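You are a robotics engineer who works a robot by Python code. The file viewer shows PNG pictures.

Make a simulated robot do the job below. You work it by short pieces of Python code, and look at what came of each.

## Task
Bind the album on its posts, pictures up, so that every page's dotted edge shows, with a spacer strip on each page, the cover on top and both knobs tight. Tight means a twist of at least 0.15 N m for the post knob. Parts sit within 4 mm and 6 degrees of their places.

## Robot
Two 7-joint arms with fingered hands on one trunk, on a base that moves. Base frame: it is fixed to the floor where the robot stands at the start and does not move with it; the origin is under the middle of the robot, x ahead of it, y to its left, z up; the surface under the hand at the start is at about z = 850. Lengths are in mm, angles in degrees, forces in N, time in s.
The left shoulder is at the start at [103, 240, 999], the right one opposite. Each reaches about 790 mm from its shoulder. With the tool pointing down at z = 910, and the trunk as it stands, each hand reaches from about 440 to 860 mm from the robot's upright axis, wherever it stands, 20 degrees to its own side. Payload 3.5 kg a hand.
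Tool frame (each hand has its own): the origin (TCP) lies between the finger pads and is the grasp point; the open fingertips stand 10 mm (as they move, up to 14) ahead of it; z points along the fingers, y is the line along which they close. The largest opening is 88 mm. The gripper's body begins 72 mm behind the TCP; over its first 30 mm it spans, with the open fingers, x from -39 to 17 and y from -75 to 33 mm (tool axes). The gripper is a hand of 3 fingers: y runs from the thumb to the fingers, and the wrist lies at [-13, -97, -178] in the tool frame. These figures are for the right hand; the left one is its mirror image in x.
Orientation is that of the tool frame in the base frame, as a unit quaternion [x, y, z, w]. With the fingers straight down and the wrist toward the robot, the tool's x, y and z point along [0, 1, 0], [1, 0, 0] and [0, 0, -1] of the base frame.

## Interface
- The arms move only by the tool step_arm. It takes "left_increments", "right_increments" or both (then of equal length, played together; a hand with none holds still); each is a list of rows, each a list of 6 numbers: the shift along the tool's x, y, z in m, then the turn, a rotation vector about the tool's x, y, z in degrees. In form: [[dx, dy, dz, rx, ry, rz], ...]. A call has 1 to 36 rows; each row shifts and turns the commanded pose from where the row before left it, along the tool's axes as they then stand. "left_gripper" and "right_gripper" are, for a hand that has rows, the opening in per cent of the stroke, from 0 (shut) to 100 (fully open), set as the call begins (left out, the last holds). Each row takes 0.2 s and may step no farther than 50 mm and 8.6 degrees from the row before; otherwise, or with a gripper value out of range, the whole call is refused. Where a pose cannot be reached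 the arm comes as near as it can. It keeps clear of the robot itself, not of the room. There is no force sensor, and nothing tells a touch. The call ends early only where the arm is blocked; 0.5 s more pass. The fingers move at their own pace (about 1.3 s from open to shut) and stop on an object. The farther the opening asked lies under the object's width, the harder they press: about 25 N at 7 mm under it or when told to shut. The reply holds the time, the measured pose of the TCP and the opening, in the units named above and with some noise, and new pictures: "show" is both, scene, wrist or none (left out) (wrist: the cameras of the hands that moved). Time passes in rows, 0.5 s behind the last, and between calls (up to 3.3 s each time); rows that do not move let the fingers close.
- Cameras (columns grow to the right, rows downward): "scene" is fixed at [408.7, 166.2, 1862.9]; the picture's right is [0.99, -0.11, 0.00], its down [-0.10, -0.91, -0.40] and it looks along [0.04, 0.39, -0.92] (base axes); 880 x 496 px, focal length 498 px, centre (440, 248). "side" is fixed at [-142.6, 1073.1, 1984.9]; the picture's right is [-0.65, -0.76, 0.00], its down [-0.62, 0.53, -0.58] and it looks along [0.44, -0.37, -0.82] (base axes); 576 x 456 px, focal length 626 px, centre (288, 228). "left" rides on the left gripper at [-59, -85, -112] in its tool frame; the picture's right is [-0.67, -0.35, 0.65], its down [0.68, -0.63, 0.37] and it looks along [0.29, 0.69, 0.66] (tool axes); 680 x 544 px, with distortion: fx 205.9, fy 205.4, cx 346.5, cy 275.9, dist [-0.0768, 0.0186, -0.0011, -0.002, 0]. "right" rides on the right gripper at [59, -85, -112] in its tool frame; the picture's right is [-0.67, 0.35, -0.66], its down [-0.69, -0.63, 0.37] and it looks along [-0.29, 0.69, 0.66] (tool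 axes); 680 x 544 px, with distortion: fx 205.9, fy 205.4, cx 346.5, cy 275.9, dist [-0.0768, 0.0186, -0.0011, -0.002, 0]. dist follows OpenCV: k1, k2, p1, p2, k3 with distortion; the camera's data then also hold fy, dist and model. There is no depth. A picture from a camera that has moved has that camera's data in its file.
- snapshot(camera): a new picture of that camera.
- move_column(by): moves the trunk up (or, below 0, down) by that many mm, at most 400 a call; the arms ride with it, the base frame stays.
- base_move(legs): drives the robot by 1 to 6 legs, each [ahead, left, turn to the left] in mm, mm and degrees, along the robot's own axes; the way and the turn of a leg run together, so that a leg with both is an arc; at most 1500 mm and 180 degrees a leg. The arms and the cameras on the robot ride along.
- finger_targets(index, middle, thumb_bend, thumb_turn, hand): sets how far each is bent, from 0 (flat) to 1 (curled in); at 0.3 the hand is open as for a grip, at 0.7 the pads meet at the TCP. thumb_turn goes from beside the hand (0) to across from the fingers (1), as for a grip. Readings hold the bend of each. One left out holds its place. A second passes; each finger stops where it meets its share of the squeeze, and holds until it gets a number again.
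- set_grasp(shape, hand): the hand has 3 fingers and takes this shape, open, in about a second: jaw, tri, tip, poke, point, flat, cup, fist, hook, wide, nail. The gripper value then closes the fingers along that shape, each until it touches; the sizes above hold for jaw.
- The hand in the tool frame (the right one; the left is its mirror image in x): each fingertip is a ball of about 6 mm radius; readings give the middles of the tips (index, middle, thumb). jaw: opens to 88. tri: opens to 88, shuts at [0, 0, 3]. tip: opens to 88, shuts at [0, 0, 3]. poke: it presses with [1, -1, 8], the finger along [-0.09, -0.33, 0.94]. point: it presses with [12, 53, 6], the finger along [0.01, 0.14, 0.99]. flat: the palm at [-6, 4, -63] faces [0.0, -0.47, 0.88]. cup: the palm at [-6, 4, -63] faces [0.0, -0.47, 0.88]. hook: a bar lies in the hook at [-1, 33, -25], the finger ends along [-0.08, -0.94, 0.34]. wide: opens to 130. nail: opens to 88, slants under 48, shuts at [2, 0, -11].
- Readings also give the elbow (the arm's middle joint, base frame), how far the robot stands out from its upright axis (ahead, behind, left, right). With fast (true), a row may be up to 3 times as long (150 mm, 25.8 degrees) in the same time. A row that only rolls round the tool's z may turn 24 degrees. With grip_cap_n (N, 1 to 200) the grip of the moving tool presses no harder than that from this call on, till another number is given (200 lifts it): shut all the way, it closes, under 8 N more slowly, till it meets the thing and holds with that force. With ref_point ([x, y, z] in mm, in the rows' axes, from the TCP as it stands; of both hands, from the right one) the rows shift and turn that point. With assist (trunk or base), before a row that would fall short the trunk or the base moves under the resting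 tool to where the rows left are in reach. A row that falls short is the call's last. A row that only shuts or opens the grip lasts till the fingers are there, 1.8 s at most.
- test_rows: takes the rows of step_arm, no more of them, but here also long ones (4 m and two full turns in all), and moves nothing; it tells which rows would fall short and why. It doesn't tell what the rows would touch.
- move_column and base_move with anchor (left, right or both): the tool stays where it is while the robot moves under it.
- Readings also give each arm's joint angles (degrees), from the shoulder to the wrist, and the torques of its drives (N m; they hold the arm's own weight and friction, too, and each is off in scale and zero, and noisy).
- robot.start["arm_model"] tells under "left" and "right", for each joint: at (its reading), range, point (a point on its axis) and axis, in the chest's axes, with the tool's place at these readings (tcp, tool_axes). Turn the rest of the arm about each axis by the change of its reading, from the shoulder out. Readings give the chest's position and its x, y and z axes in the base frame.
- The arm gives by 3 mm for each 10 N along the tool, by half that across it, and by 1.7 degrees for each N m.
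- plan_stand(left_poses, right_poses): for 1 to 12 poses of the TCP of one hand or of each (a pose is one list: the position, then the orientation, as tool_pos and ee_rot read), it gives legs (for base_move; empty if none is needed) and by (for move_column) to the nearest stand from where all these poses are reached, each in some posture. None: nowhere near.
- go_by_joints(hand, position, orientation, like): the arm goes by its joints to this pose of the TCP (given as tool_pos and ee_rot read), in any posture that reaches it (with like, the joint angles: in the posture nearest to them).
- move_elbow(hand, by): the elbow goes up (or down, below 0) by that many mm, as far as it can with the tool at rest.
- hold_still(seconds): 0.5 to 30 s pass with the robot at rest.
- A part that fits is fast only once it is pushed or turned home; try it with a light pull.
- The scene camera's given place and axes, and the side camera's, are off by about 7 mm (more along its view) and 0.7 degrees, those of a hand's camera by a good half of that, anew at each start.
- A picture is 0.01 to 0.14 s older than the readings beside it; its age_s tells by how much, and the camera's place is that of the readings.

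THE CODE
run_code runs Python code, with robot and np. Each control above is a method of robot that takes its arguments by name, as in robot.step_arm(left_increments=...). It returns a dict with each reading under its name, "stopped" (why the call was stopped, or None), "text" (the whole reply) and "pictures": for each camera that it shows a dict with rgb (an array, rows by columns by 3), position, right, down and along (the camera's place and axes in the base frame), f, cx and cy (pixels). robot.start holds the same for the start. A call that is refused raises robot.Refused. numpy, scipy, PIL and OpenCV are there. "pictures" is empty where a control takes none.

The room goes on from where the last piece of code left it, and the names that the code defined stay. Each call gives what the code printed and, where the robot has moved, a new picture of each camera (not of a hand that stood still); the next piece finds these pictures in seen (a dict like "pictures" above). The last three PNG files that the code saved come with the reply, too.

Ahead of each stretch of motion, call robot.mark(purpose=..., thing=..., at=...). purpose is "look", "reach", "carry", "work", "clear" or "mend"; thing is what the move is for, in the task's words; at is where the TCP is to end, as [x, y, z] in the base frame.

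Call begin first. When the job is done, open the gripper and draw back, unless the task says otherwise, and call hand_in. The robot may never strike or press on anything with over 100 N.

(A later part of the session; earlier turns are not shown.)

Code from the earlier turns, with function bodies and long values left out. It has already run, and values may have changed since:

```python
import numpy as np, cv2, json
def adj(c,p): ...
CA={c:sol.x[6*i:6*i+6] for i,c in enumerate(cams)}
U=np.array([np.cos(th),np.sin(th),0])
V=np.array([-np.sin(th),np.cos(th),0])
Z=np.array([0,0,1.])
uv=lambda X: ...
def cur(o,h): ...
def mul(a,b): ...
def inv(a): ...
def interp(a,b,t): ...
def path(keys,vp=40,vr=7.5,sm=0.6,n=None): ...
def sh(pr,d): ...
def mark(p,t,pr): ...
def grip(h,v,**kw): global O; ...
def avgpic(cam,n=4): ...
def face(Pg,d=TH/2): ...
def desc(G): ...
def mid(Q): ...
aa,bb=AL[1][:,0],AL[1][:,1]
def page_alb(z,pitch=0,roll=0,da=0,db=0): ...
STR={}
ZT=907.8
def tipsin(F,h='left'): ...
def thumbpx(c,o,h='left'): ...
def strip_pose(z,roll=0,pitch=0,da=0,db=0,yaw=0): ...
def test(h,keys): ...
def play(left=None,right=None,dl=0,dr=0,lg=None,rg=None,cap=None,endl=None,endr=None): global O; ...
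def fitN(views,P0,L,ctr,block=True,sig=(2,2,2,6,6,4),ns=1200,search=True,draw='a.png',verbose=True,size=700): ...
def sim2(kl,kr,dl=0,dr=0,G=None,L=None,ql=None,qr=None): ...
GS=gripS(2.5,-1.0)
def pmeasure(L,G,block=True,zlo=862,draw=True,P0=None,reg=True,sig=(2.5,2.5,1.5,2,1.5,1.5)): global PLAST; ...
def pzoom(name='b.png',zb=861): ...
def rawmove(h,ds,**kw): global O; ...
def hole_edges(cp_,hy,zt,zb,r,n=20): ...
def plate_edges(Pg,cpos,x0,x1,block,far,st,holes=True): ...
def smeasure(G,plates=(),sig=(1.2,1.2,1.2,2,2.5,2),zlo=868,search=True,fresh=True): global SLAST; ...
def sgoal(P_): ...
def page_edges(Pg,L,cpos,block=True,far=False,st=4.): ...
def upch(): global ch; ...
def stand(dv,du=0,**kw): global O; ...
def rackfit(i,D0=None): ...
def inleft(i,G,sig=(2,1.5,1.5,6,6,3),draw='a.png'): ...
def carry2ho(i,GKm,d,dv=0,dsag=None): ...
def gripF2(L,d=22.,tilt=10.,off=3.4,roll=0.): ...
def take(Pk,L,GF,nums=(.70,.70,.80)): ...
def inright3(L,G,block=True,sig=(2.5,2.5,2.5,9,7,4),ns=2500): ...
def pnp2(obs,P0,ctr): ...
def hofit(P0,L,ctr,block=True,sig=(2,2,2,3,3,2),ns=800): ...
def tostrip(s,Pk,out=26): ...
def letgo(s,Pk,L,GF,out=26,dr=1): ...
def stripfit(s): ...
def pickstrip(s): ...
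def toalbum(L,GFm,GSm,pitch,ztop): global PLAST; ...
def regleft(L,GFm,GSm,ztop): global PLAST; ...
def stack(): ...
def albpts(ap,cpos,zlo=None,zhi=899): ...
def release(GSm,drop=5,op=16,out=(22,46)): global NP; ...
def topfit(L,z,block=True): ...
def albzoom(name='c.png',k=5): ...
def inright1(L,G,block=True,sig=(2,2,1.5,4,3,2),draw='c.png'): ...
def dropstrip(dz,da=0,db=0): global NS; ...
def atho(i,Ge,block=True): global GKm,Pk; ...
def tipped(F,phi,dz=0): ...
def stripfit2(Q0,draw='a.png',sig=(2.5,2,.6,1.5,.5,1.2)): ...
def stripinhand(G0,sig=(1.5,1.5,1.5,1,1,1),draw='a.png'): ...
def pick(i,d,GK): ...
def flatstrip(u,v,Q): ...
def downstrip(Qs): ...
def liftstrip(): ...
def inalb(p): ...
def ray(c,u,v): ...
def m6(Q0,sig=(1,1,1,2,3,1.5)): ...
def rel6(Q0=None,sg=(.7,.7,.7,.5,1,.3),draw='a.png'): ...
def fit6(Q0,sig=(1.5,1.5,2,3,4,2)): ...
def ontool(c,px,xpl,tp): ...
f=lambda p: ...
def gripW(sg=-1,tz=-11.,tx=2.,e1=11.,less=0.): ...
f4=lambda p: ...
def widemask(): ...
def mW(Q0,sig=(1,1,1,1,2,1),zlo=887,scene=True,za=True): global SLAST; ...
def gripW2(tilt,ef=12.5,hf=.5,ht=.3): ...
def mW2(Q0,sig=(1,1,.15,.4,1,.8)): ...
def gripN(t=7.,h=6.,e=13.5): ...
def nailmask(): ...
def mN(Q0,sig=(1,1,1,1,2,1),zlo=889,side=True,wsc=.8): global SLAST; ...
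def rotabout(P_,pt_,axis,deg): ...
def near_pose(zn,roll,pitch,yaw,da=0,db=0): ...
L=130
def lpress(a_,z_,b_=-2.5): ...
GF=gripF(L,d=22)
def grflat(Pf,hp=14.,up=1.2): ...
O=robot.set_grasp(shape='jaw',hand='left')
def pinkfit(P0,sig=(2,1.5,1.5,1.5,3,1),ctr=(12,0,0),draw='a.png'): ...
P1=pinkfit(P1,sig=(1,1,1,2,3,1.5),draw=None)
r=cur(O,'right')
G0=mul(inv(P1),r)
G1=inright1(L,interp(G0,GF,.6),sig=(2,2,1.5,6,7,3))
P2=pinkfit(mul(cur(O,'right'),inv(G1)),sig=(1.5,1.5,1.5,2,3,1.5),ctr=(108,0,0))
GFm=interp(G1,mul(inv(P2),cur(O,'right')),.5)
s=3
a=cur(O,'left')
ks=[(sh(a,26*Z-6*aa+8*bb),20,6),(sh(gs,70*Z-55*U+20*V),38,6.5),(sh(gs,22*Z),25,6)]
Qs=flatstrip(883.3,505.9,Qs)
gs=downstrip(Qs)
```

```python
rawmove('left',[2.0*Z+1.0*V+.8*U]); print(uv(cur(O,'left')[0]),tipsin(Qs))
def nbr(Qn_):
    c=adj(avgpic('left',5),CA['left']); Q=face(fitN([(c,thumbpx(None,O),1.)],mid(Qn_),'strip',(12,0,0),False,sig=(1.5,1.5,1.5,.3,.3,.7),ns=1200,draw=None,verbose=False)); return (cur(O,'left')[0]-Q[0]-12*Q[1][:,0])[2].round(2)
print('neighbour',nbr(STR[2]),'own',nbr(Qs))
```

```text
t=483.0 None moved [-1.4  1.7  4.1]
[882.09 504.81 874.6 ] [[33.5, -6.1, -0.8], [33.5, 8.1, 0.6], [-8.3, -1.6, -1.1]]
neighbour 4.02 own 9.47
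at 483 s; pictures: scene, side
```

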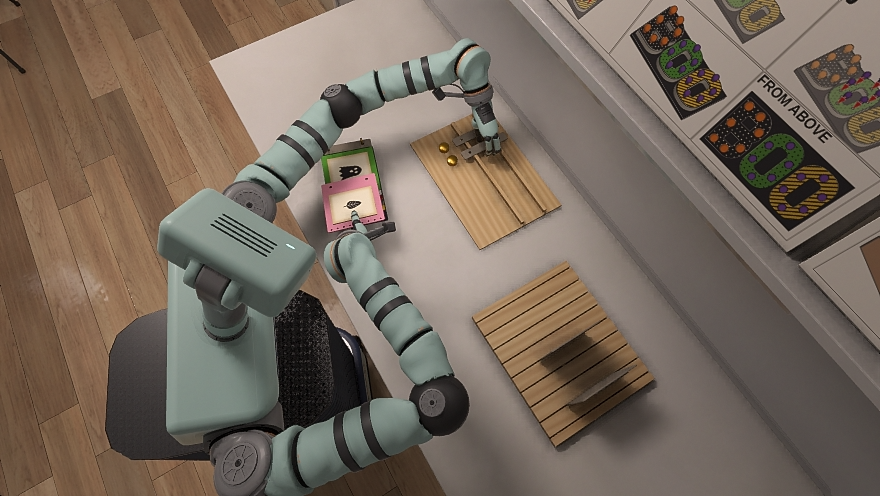

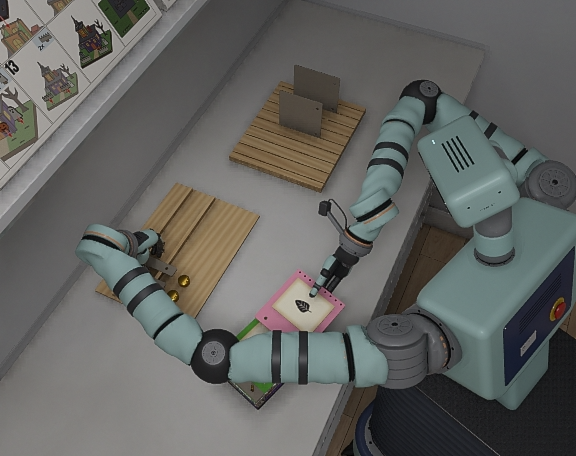

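```python
rawmove('left',[-1.2*Z+.4*V,-1.0*Z]); print(uv(cur(O,'left')[0]),tipsin(Qs)); print('neighbour',nbr(STR[2]))
```

```text
t=483.6 None moved [-1.2 -2.6 -2.7]
[880.02 506.77 871.9 ] [[31.6, -8.2, -3.5], [31.6, 6.0, -2.1], [-10.2, -3.7, -3.8]]
neighbour 1.16
at 484 s; pictures: scene, side
```

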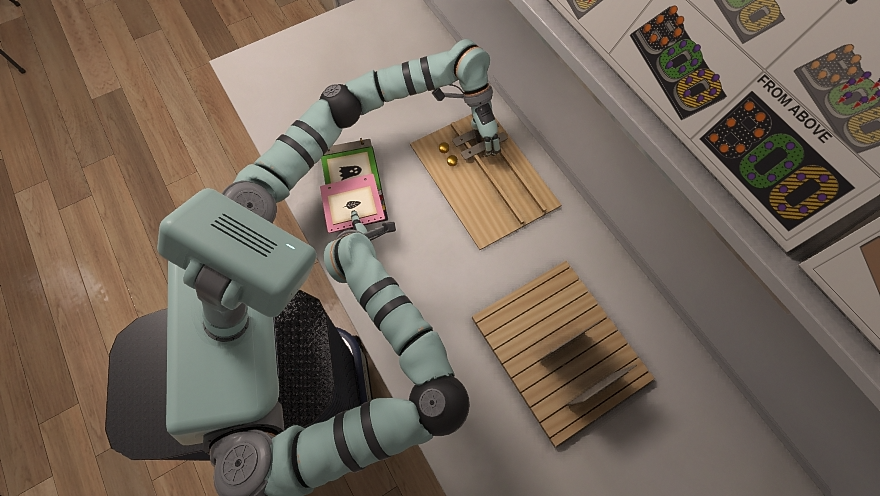

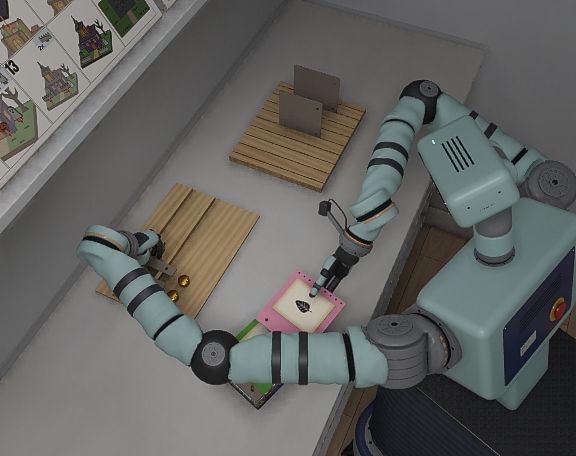

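```python
GSm=liftstrip(); print(O['right_fingertips'])
```

```text
t=484.7 None [881.95 506.64 871.8 ] open 13.0 [[-4.9, 12.6, 2.6], [9.2, 6.4, 2.7], [0.0, -17.4, 3.0]] [0.64, 0.7, 0.61, 1.0]
gap 26.9
[[2.0, 3.5, 3.1], [-10.9, 3.7, 3.1], [-1.9, -8.6, 2.1]]
at 485 s; pictures: scene, left, side
```

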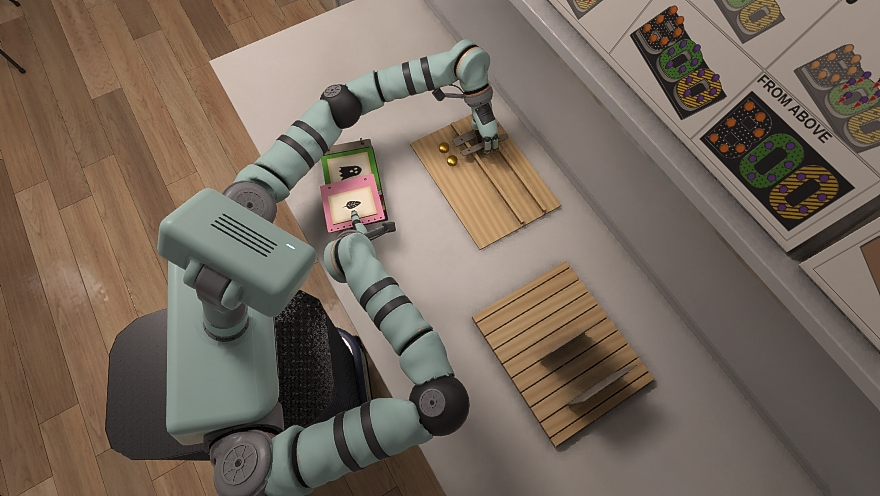

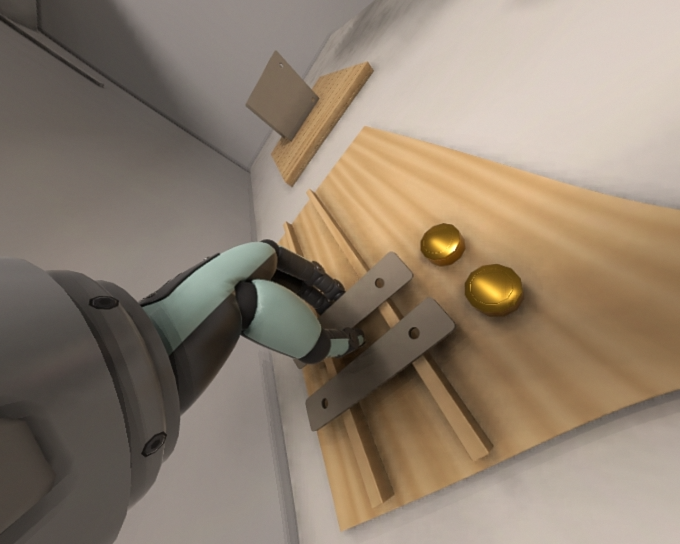

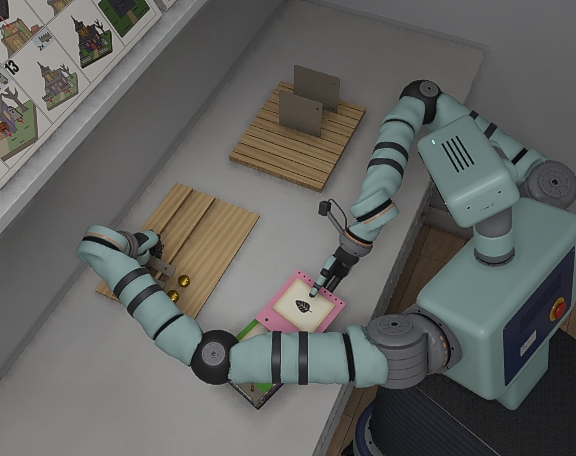

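```python
GSm=GS
for ph in(10,25):
    Q=stripfit2(tipped(Qs,ph,2),sig=(1.5,1.5,2,2,8,1.5)); print('pitch',np.degrees(np.arcsin(Q[1][2,0])).round(1),'roll',np.degrees(np.arcsin(Q[1][2,1])).round(1),tipsin(Q))
```

```text
search [154, 154, 153, 152, 152] [  0.2   1.2  -0.5   1.  -20.1  -2.7]
  page 1:9/+0.62 2:20/+0.18 3:28/+0.22 5:16/+0.20 7:9/-0.36 8:21/+0.09
  page 0:6/-0.55 2:21/-0.29 5:6/+0.01 7:9/-0.53 9:27/-0.05
  page 2:9/+0.25 5:16/+0.29 7:9/-0.37 9:21/+0.01
 strip [883.8 506.5 875.2] (array([ 0.86,  1.2 , -5.13]), array([ -0.31, -23.73,  -3.69]))
pitch 33.7 roll 1.1 [[19.3, -5.9, -12.2], [13.5, 7.8, -8.1], [-6.0, -3.0, 4.4]]
  search [157, 156, 156, 155, 155] [-0.8  0.5 -1.7  2.4 -7.2 -2.4]
  page 1:9/-0.07 2:20/+0.18 3:28/+0.29 5:15/-0.35 7:9/+0.30 8:21/+0.17
  page 0:4/-0.15 2:20/-0.29 5:6/-0.03 7:9/-0.28 9:23/+0.19
  page 2:9/+0.19 5:16/+0.20 7:9/-0.10 9:25/-0.21
 strip [883.4 507.  876. ] (array([-0.33,  0.75, -4.18]), array([ 0.66, -8.05, -3.41]))
pitch 33.0 roll 2.2 [[19.5, -5.8, -12.9], [13.7, 8.0, -9.2], [-6.0, -2.4, 3.3]]
at 485 s; pictures: a.png
```

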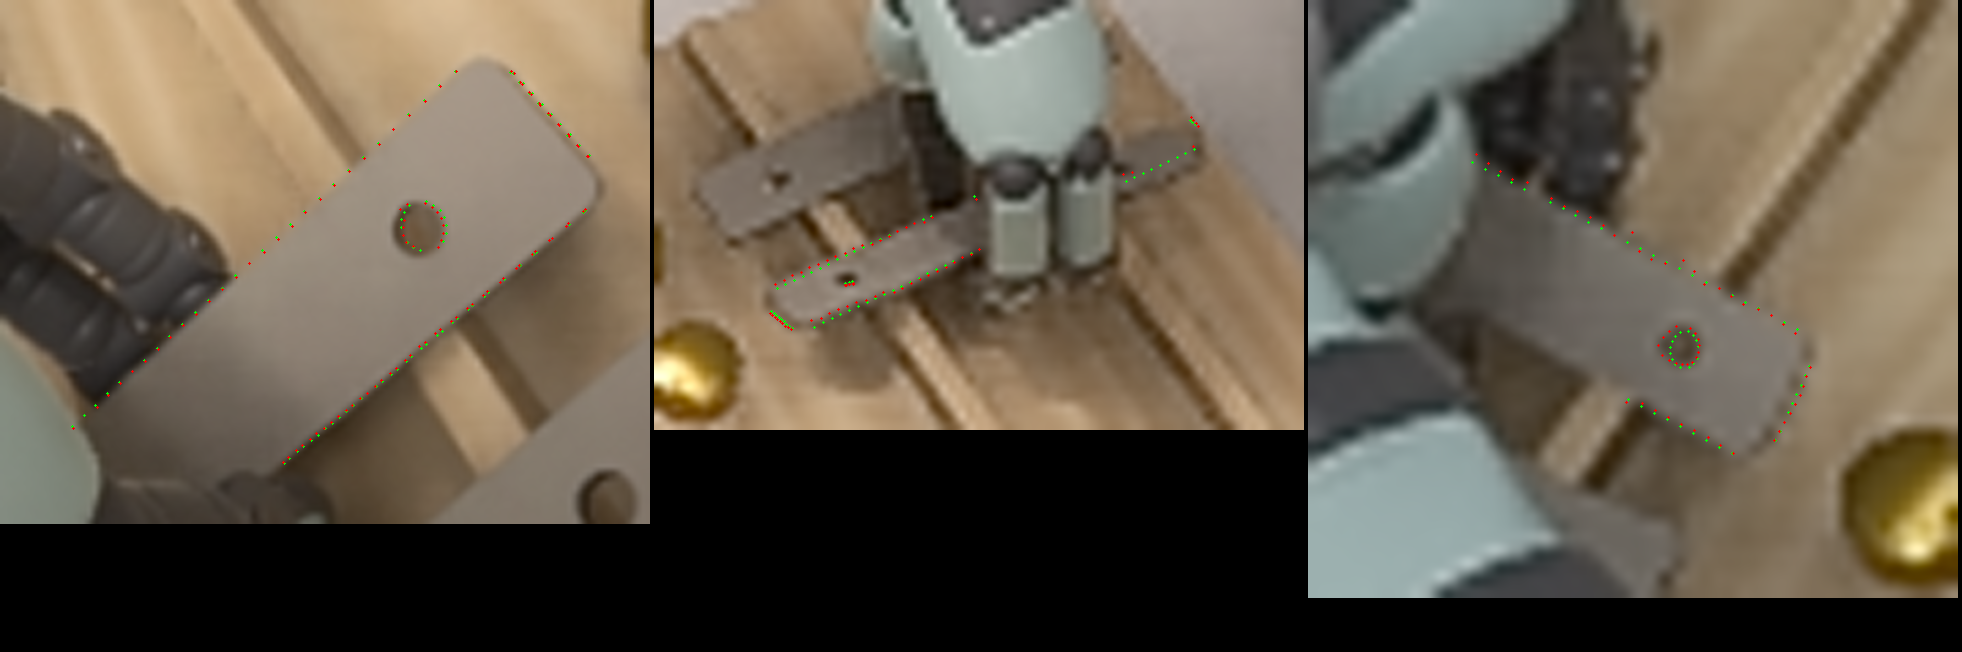

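```python
mark('mend','spacer strip',sh(cur(O,'left'),1.4*Z))
grip('left',34)
Q=stripfit2(Qs,sig=(2,1.5,.6,.5,3,1.5)); print('pitch',np.degrees(np.arcsin(Q[1][2,0])).round(1),tipsin(Q),O['left_fingertips'])
```

```text
t=485.7 None [881.95 506.64 871.8 ] open 28.6 [[-4.3, 20.9, 2.9], [9.1, 21.0, 2.5], [0.4, -20.4, 2.9]] [0.57, 0.57, 0.58, 1.0]
  search [159, 159, 159, 159, 159] [ 3.5  0.7  0.3  0.2 -3.6  2.9]
  page 1:9/-0.25 2:24/-0.02 3:32/+0.06 5:14/-0.04 7:9/+0.13 8:18/+0.16
  page 0:6/+0.18 2:24/+0.35 4:4/+0.15 5:14/+0.05 7:9/-0.42 9:27/+0.26
  page 3:20/-0.31 5:16/-0.02 7:9/+0.87 8:15/-0.15
 strip [883.8 501.4 870.4] (array([ 4.45,  0.4 , -1.26]), array([-0.08, -0.51,  1.06]))
pitch 0.5 [[27.6, -6.4, -1.8], [27.9, 7.0, -0.8], [-13.6, -1.1, -1.2]] [[-4.3, 20.9, 2.9], [9.1, 21.0, 2.5], [0.4, -20.4, 2.9]]
at 486 s; pictures: scene, left, side, a.png
```

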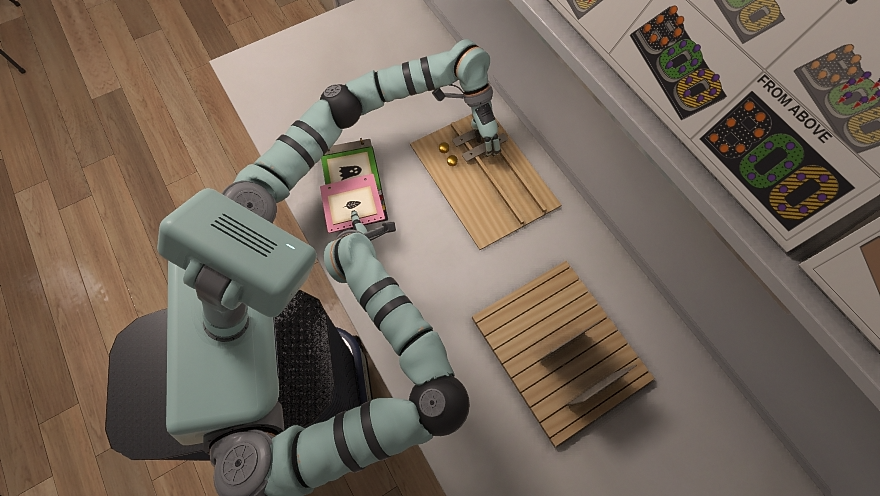

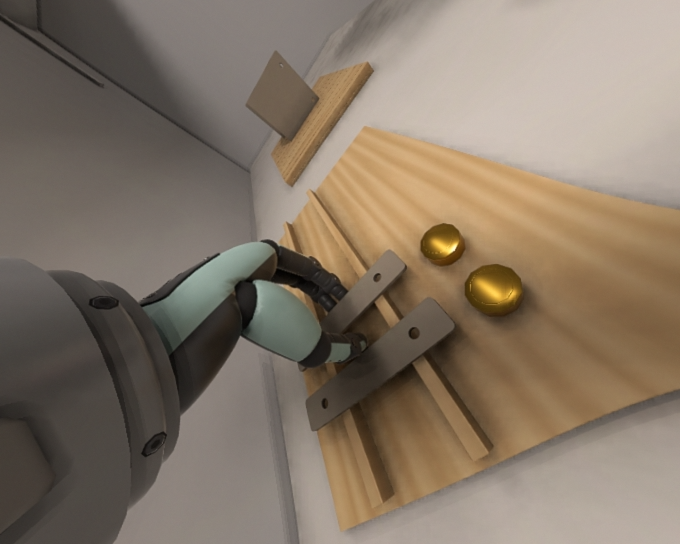

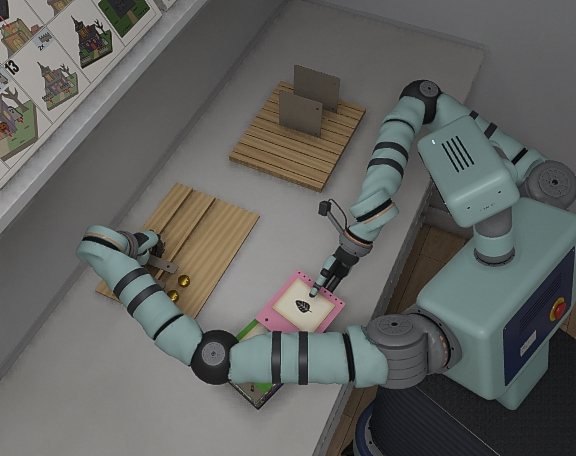

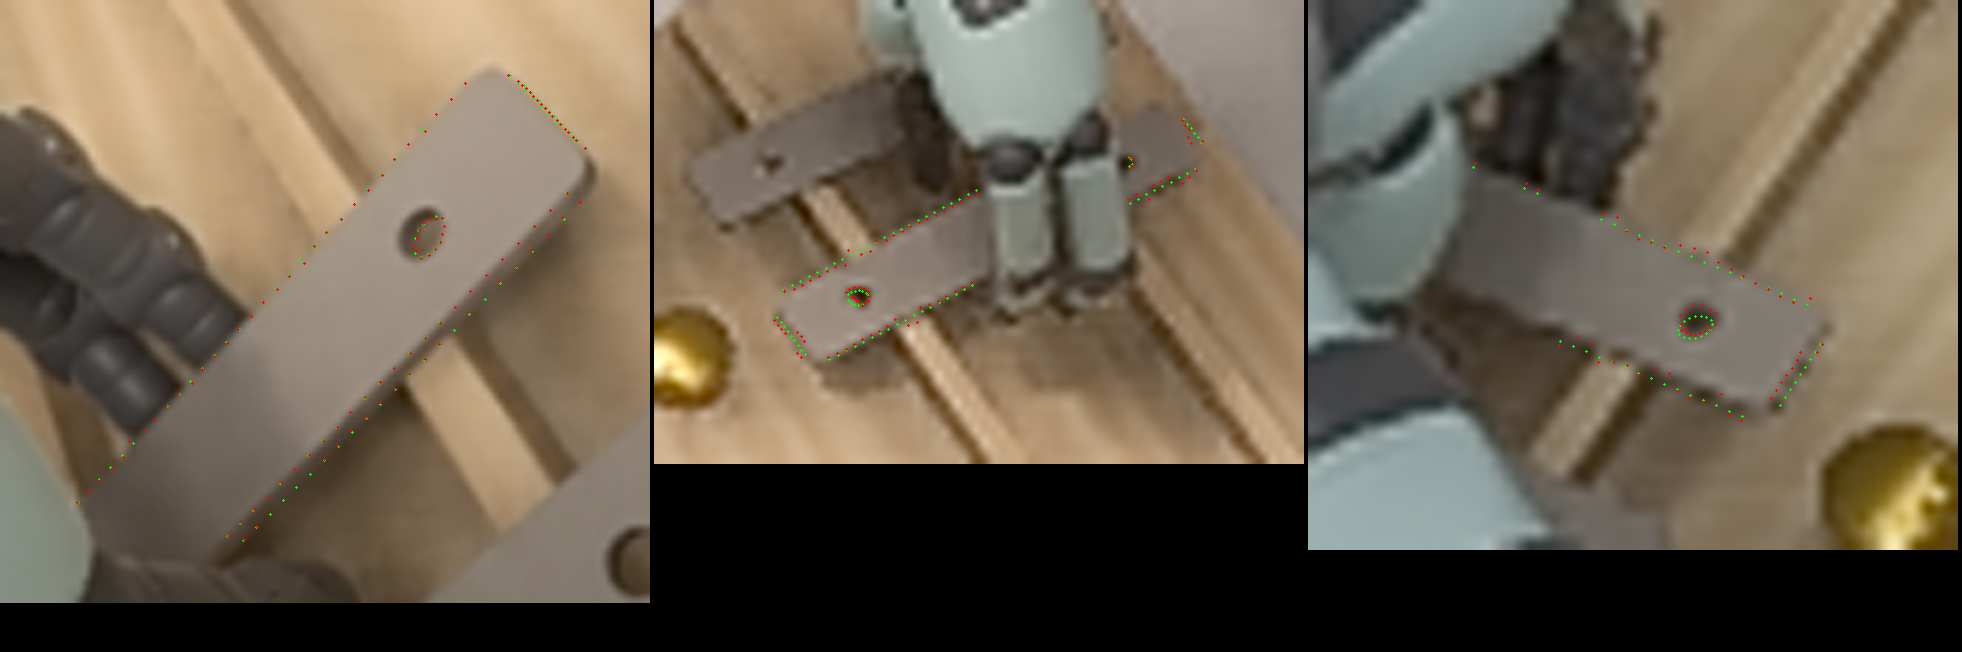

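```python
Qs=flatstrip(883.6,501.6,Q)
rawmove('left',[-2.5*V+.5*Z,-2.2*V+.5*Z]); print(uv(cur(O,'left')[0]),tipsin(Qs)); print('neighbour',nbr(STR[2])); Q=stripfit2(Qs,sig=(1.2,1.2,.6,.5,.5,.7)); print(tipsin(Q))
```

```text
t=486.5 None moved [5.7 1.2 0.3]
[881.35 500.85 872.1 ] [[33.6, -6.7, -2.5], [33.9, 6.6, -1.5], [-7.6, -1.4, -2.3]]
neighbour 2.27
  search [151, 151, 150, 150, 150] [-0.4  0.2  0.3  0.1 -0.4  1.2]
  page 1:9/-0.16 2:17/+0.07 3:18/+0.46 5:9/+0.10 7:9/+0.27 8:16/+0.43
  page 0:3/+0.69 2:21/+0.31 5:14/+0.10 7:9/-0.20 9:29/+0.29
  page 3:25/+0.30 5:16/+0.20 7:9/+0.69 8:9/+0.30
 strip [883.2 501.4 871. ] (array([ 0.24, -0.56, -0.3 ]), array([-0.86,  0.99,  0.86]))
[[33.3, -6.6, -1.7], [33.8, 6.7, -0.5], [-7.8, -0.7, -2.1]]
at 487 s; pictures: scene, left, side, a.png
```

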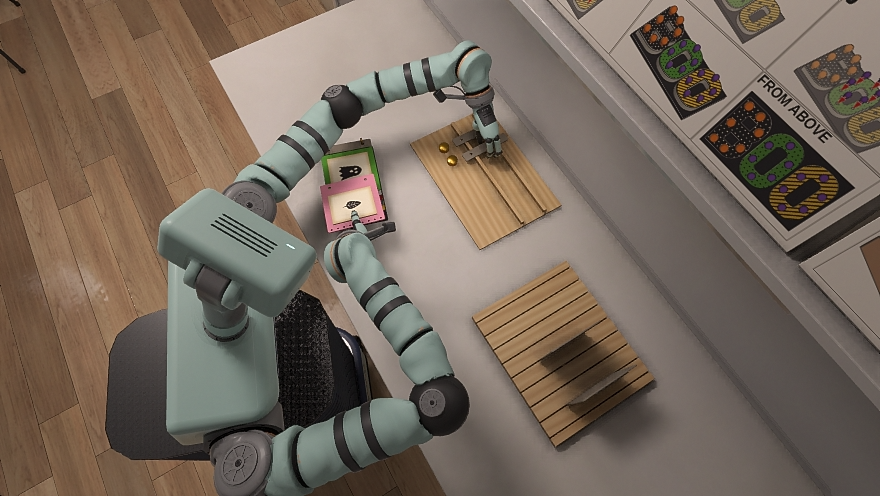

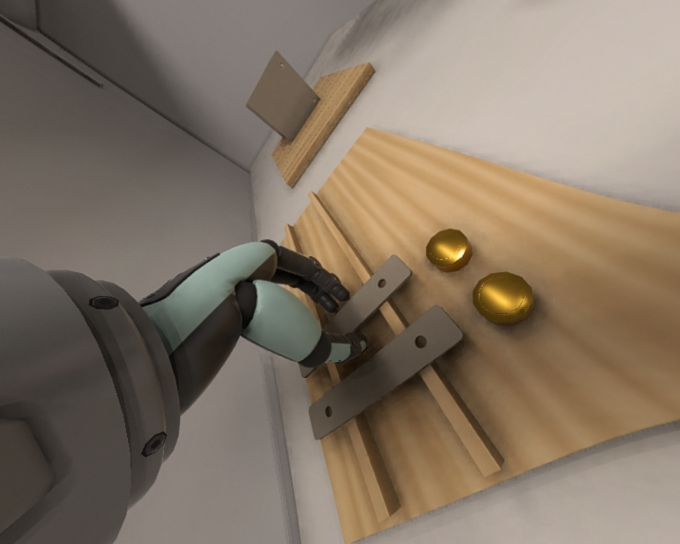

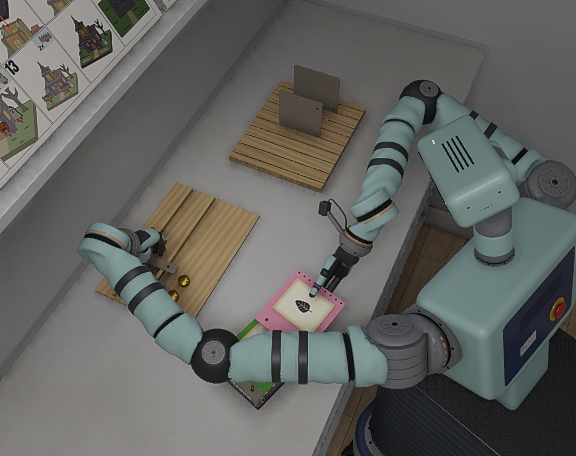

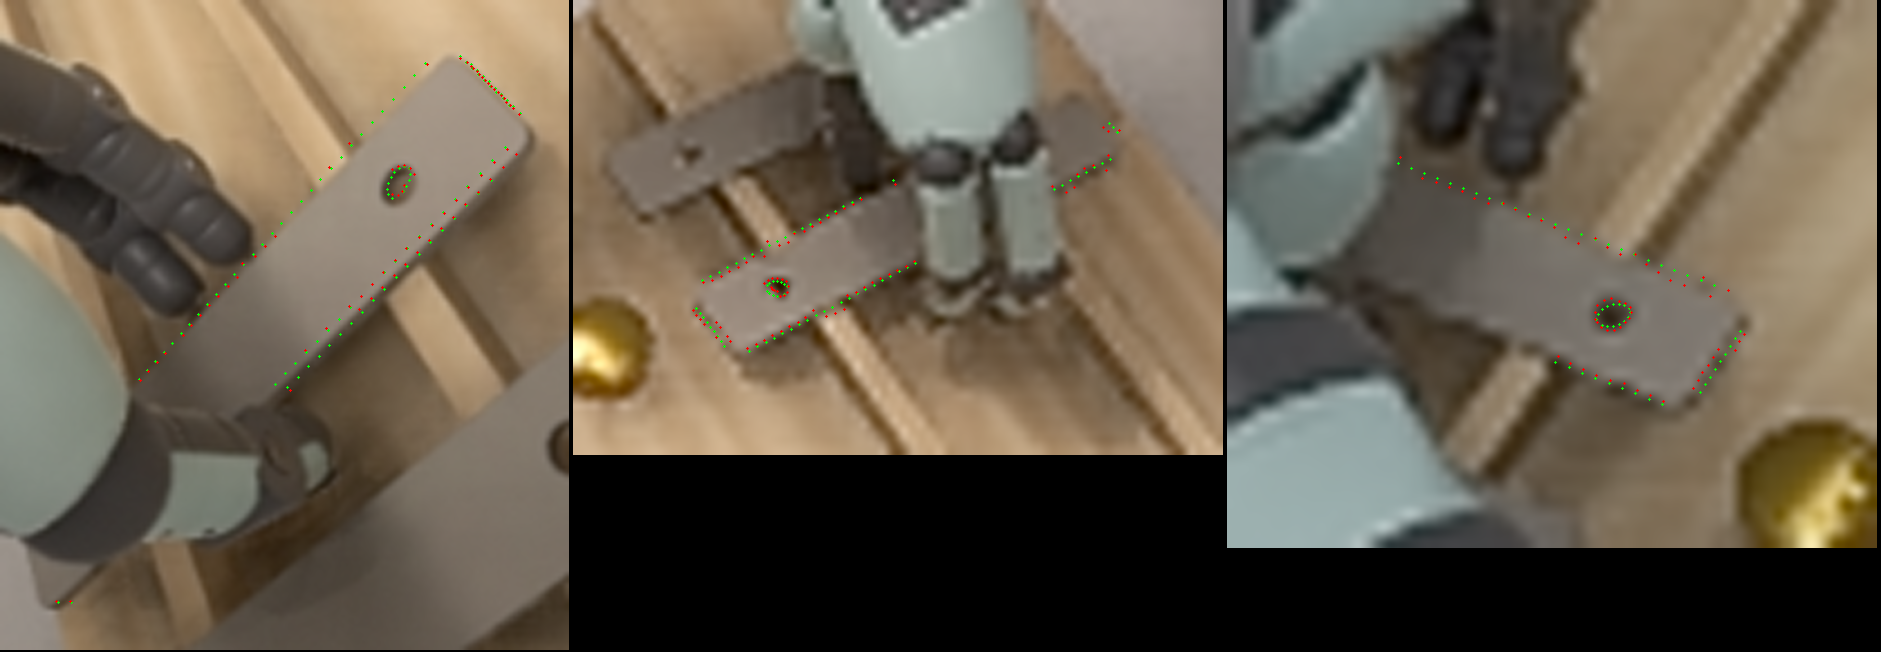

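```python
G_=liftstrip(); GSm=G_ if G_ is not None else GS
```

```text
t=487.7 None [881.35 500.85 872.  ] open 19.0 [[-5.6, 14.7, 2.9], [8.8, 15.0, 3.3], [1.3, -16.2, 2.1]] [0.62, 0.62, 0.61, 1.0]
gap 31.049999999999997
t=488.8 left rows 4/4 err [-1.  -0.1  0.8] [0. 0. 0.] open 19.0 q [85, 70, -43, 55, -101, 105, 81]
[[-5.6, 14.7, 2.9], [9.4, 13.7, 3.2], [1.3, -16.2, 2.1]]
  search [72, 71, 71, 71, 71] [-0.3  0.9  0.  -1.3 -3.   2.8]
  page 0:2/+0.09 1:9/-0.14 2:23/-0.01 3:29/+0.02 5:14/+0.07 7:9/+0.15 8:24/+0.13
pos [11.5 -3.1  0.9] z_tool [-0.01  0.04 -1.  ] y_tool [ 1.   -0.03 -0.01] [[26.0, -8.9, -2.4], [25.4, 6.1, -2.0], [-4.7, -1.2, -0.9]]
at 489 s; pictures: scene, left, side, a.png
```

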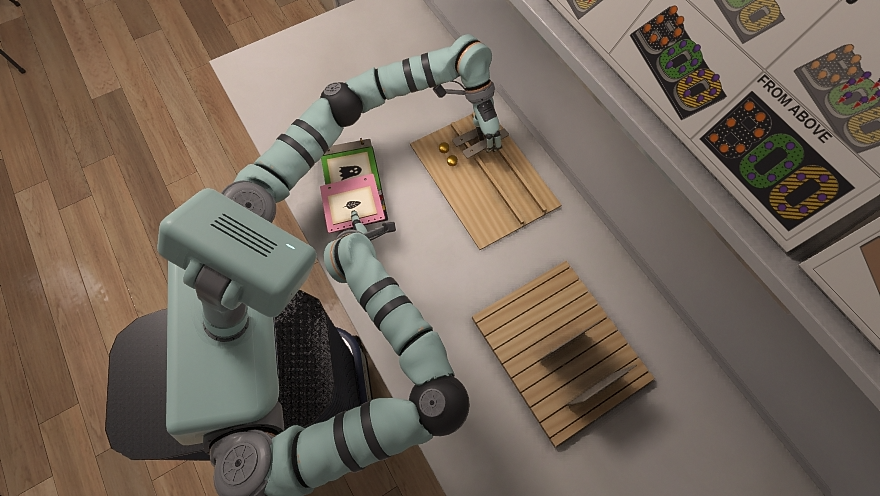

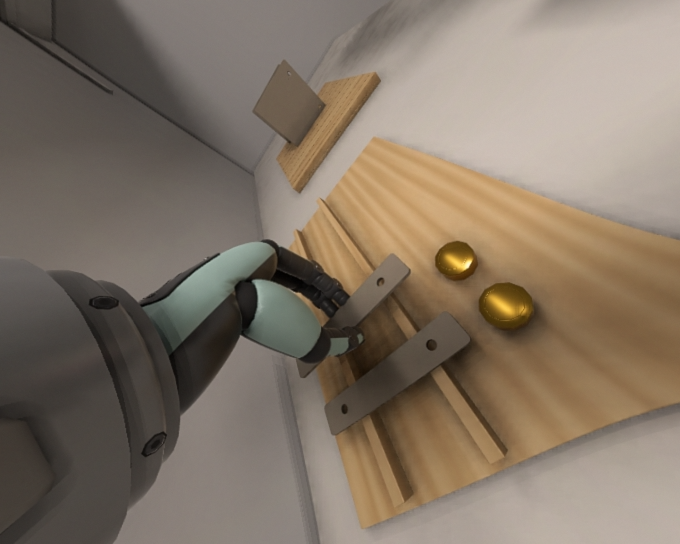

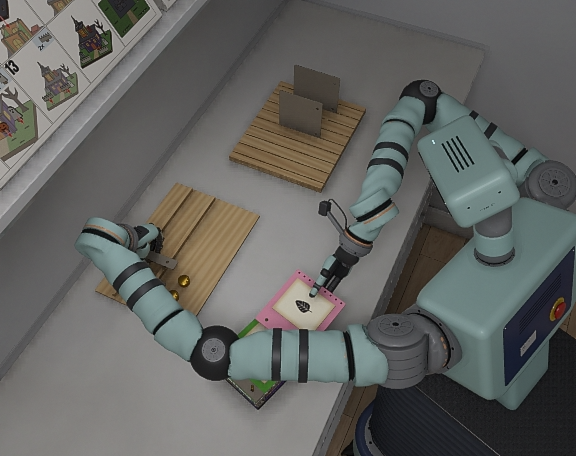

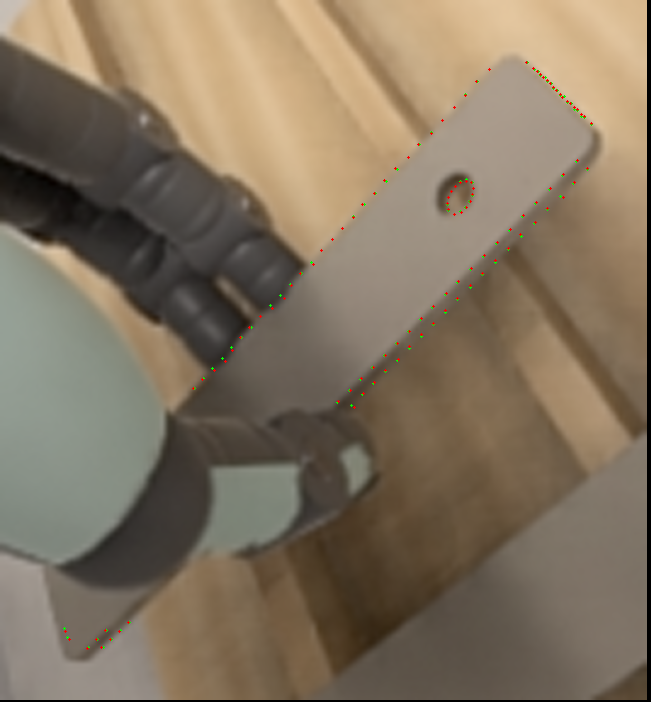

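```python
G1=inright1(L,GFm,sig=(1.5,1.5,1,4,3,2),draw=None); GFm=G1
pit=13; a=cur(O,'left'); LW=mul(strip_pose(915,da=-72,db=80),GSm); near=mul(page_alb(ZT+16,pit,da=66),GFm)
kl=[(sh(a,45*Z-8*U),30,6),sh(LW,28*Z),LW]; kr=[(near,14,4)]; n=len(path([a]+kl))-len(path([cur(O,'right')]+kr))
sim2(kl,kr,0,n,GFm,L); mark('carry','page',mul(page_alb(897,pit),GFm))
if test('left',kl) and test('right',kr+[mul(page_alb(ZT+5,pit),GFm),mul(page_alb(896,pit),GFm)]): play(left=kl,right=kr,dr=n)
regleft(L,GFm,GSm,887.3); GFm=pmeasure(L,GFm,reg=False,sig=(2.5,2.5,3,4,2,1.5)); print(O['right_fingertips'])
```

```text
search [131, 131, 131, 131, 131] [-0.3 -1.6  0.1  3.6 -0.8  0.9]
  page 0:31/-0.07 1:23/+0.01 2:25/-0.04 3:12/-0.12 10:19/+0.67 11:12/+0.14 12:23/+0.08 13:10/+0.68
 in right pos [106.    1.6   0.3] z_tool [-1.    0.04 -0.07] y_tool [ 0.07 -0.03 -1.  ] [[103.2, 3.6, -3.5], [102.8, -9.3, -3.3], [103.2, 0.0, 8.7]]
gap [45, 48, 54, 60, 69, 81, 91, 99, 101, 101, 100, 100]
err 0 margins 26 28 J4min 55 [51, 121, -47, 85, -59, 107, 39] m26 [127, 17, -73, 102, -107, 63, 12] m40
left every row is in reach
right every row is in reach
t=491.4 left rows 11/11 err [ 0.8  1.7 -1.4] [-0.1  0.4  0.3] open 16.4 q [53, 122, -49, 86, -58, 106, 39]
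t=491.4 right rows 5/11 err [ 0.5 -0.5 -0.2] [ 0.1 -0.2 -0.2] open 1.3 q [126, 17, -73, 103, -108, 63, 13]
  alb 0:26/-0.06 4:6/+0.04 5:8/+0.18 6:8/+0.09 7:8/+0.15 8:9/-0.06 9:9/+0.00 cam [ 0.62  0.6   0.24  0.01 -0.03  0.02]
  alb 2:9/+0.02 3:5/-0.09 cam [ 0.01 -0.    0.    0.    0.    0.  ]
  alb 0:19/+0.00 1:53/-0.01 3:3/+0.19 cam [ 0.01  0.   -0.   -0.    0.   -0.  ]
  album shift [-2.79  0.29] yaw -0.09
  search [418, 417, 417, 417, 417] [-0.5 -0.1 -0.2 -0.4 -0.5  0.2]
  page 0:31/-0.02 1:31/-0.08 2:28/-0.23 3:23/-0.16 4:8/-0.02 5:5/+0.40 8:28/+0.32 10:19/+0.44 11:19/+0.39 12:23/-0.30 13:19/+0.18
  page 1:30/+0.20 2:28/+0.14 4:14/-0.39 5:12/-0.16 6:25/-0.23 9:1/+0.51 10:18/+0.17 11:19/+0.58 12:23/+0.36 13:8/+0.25
  page 0:31/+0.31 3:20/+0.48 4:16/+0.27 5:16/+0.25 7:31/+0.12 8:28/+0.10 10:19/+0.66 11:19/+0.06 12:23/+0.18 13:15/+0.91
 near [ 68.75  -0.09 924.25]  far [ 68.3   -0.09 923.63] pitch 13.2 roll 0.4
  pos [106.5   1.6  -0.4] z_tool [-1.    0.04 -0.07] y_tool [ 0.06 -0.02 -1.  ]
[[2.0, 3.5, 3.1], [-10.9, 3.7, 3.1], [-1.9, -8.6, 2.1]]
at 491 s; pictures: scene, right, left, side, b.png, a.png
```

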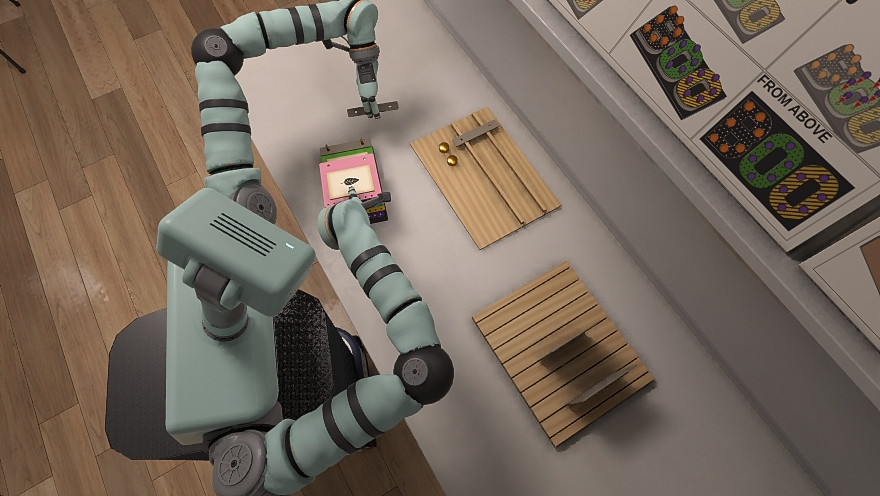

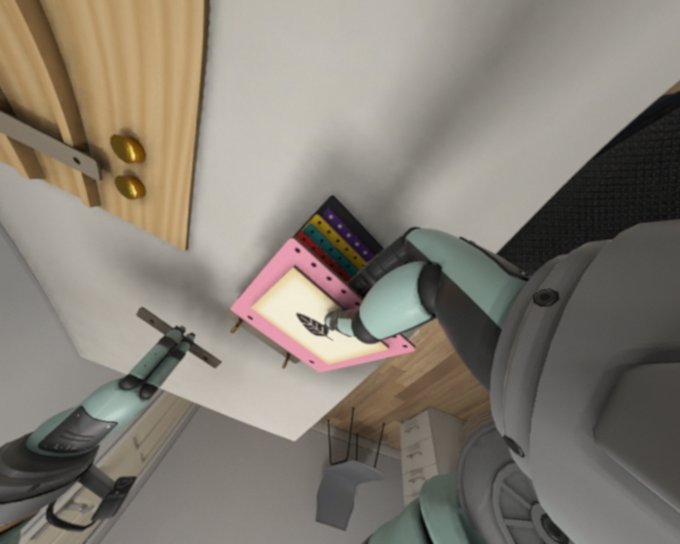

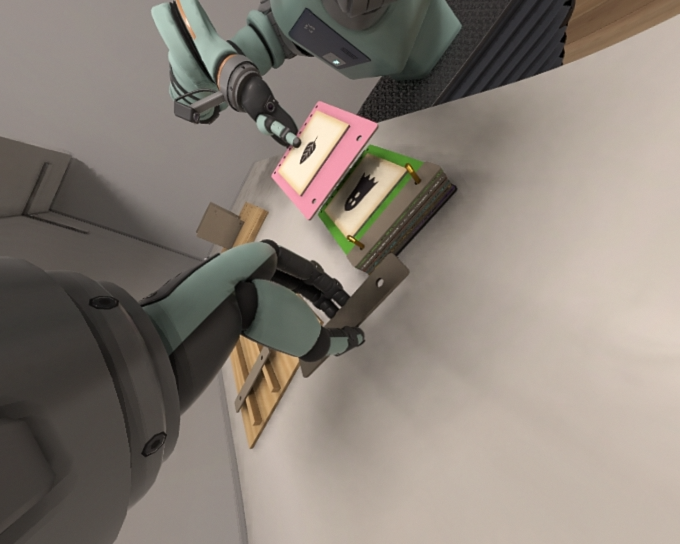

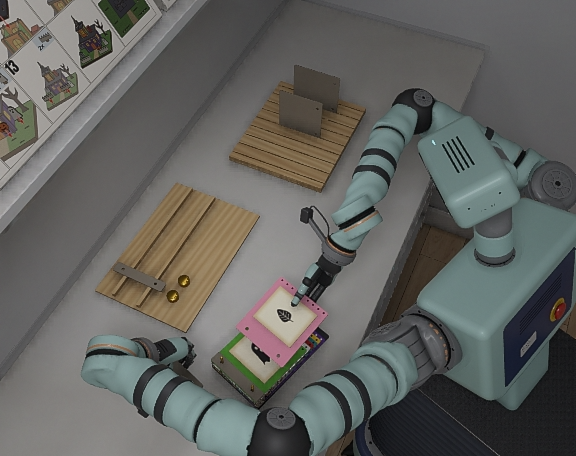

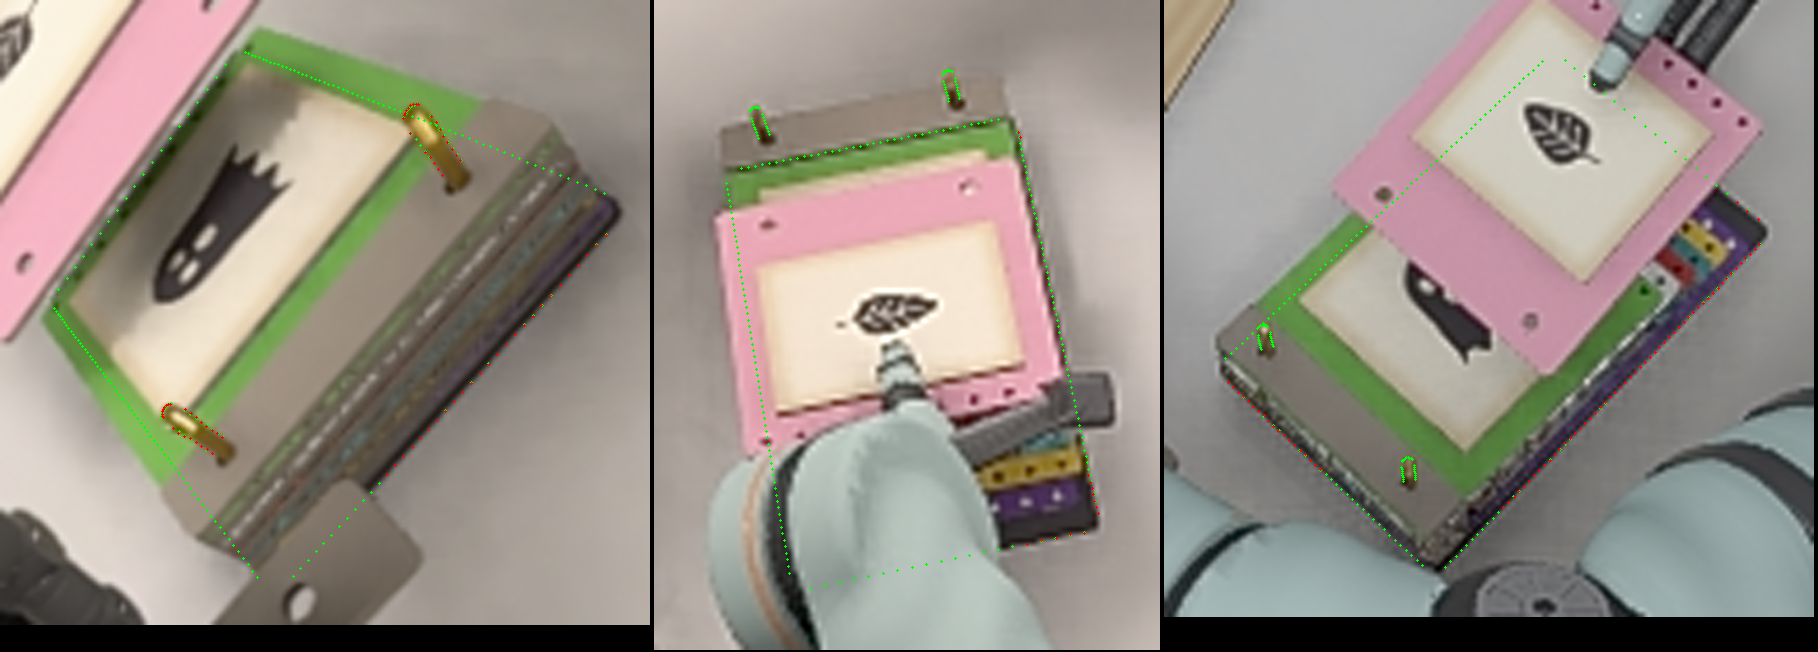

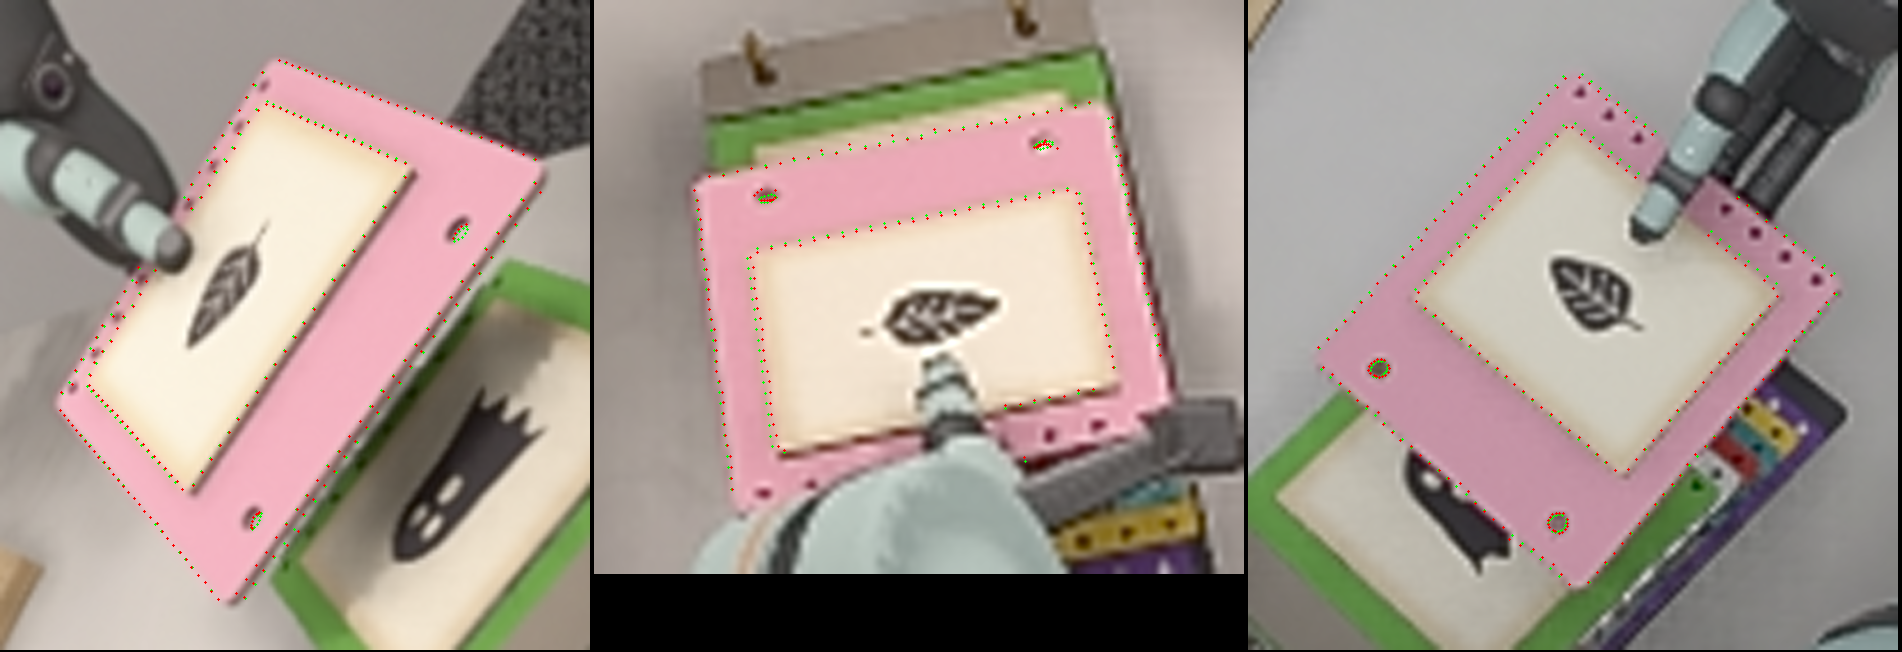

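```python
ks=[(mul(page_alb(ZT+14,pit,da=14),GFm),20,4),(mul(page_alb(ZT+5,pit),GFm),9,4)]
if test('right',ks): play(right=ks)
GFm=pmeasure(L,GFm,reg=False,sig=(1.5,1.5,1.5,2,1.5,1)); pzoom('b.png',888); print(O['right_fingertips'])
```

```text
right every row is in reach
t=493.7 right rows 6/6 err [ 1.1  0.2 -0. ] [-0.3  0.1  0.1] open 1.6 q [120, 1, -64, 86, -121, 75, 3]
  search [440, 440, 440, 438, 438] [ 1.4  0.5 -1.   1.3  0.  -0.5]
  page 0:31/+0.13 1:31/+0.10 2:28/-0.03 3:23/-0.14 4:11/-0.18 5:13/-0.08 8:9/+0.37 10:19/+0.52 11:19/+0.53 12:23/-0.18 13:16/+0.65
  page 1:24/+0.19 2:28/+0.09 4:12/+0.41 5:12/-0.12 6:21/-0.08 10:15/+0.23 11:15/+0.56 12:23/+0.35 13:4/+0.20
  page 0:31/+0.25 2:25/-0.02 3:18/+0.10 4:16/-0.08 5:16/-0.05 7:29/+0.16 10:19/+0.60 11:19/+0.19 12:23/+0.17 13:14/+0.86
 near [  0.42   1.54 911.28]  far [  0.82   1.54 912.11] pitch 13.4 roll -0.6
  pos [105.6   1.7   0.2] z_tool [-1.    0.03 -0.06] y_tool [ 0.06 -0.03 -1.  ]
[[2.4, 3.7, 2.8], [-9.3, 4.9, 2.8], [-1.9, -8.6, 2.1]]
at 494 s; pictures: scene, right, side, a.png, b.png
```

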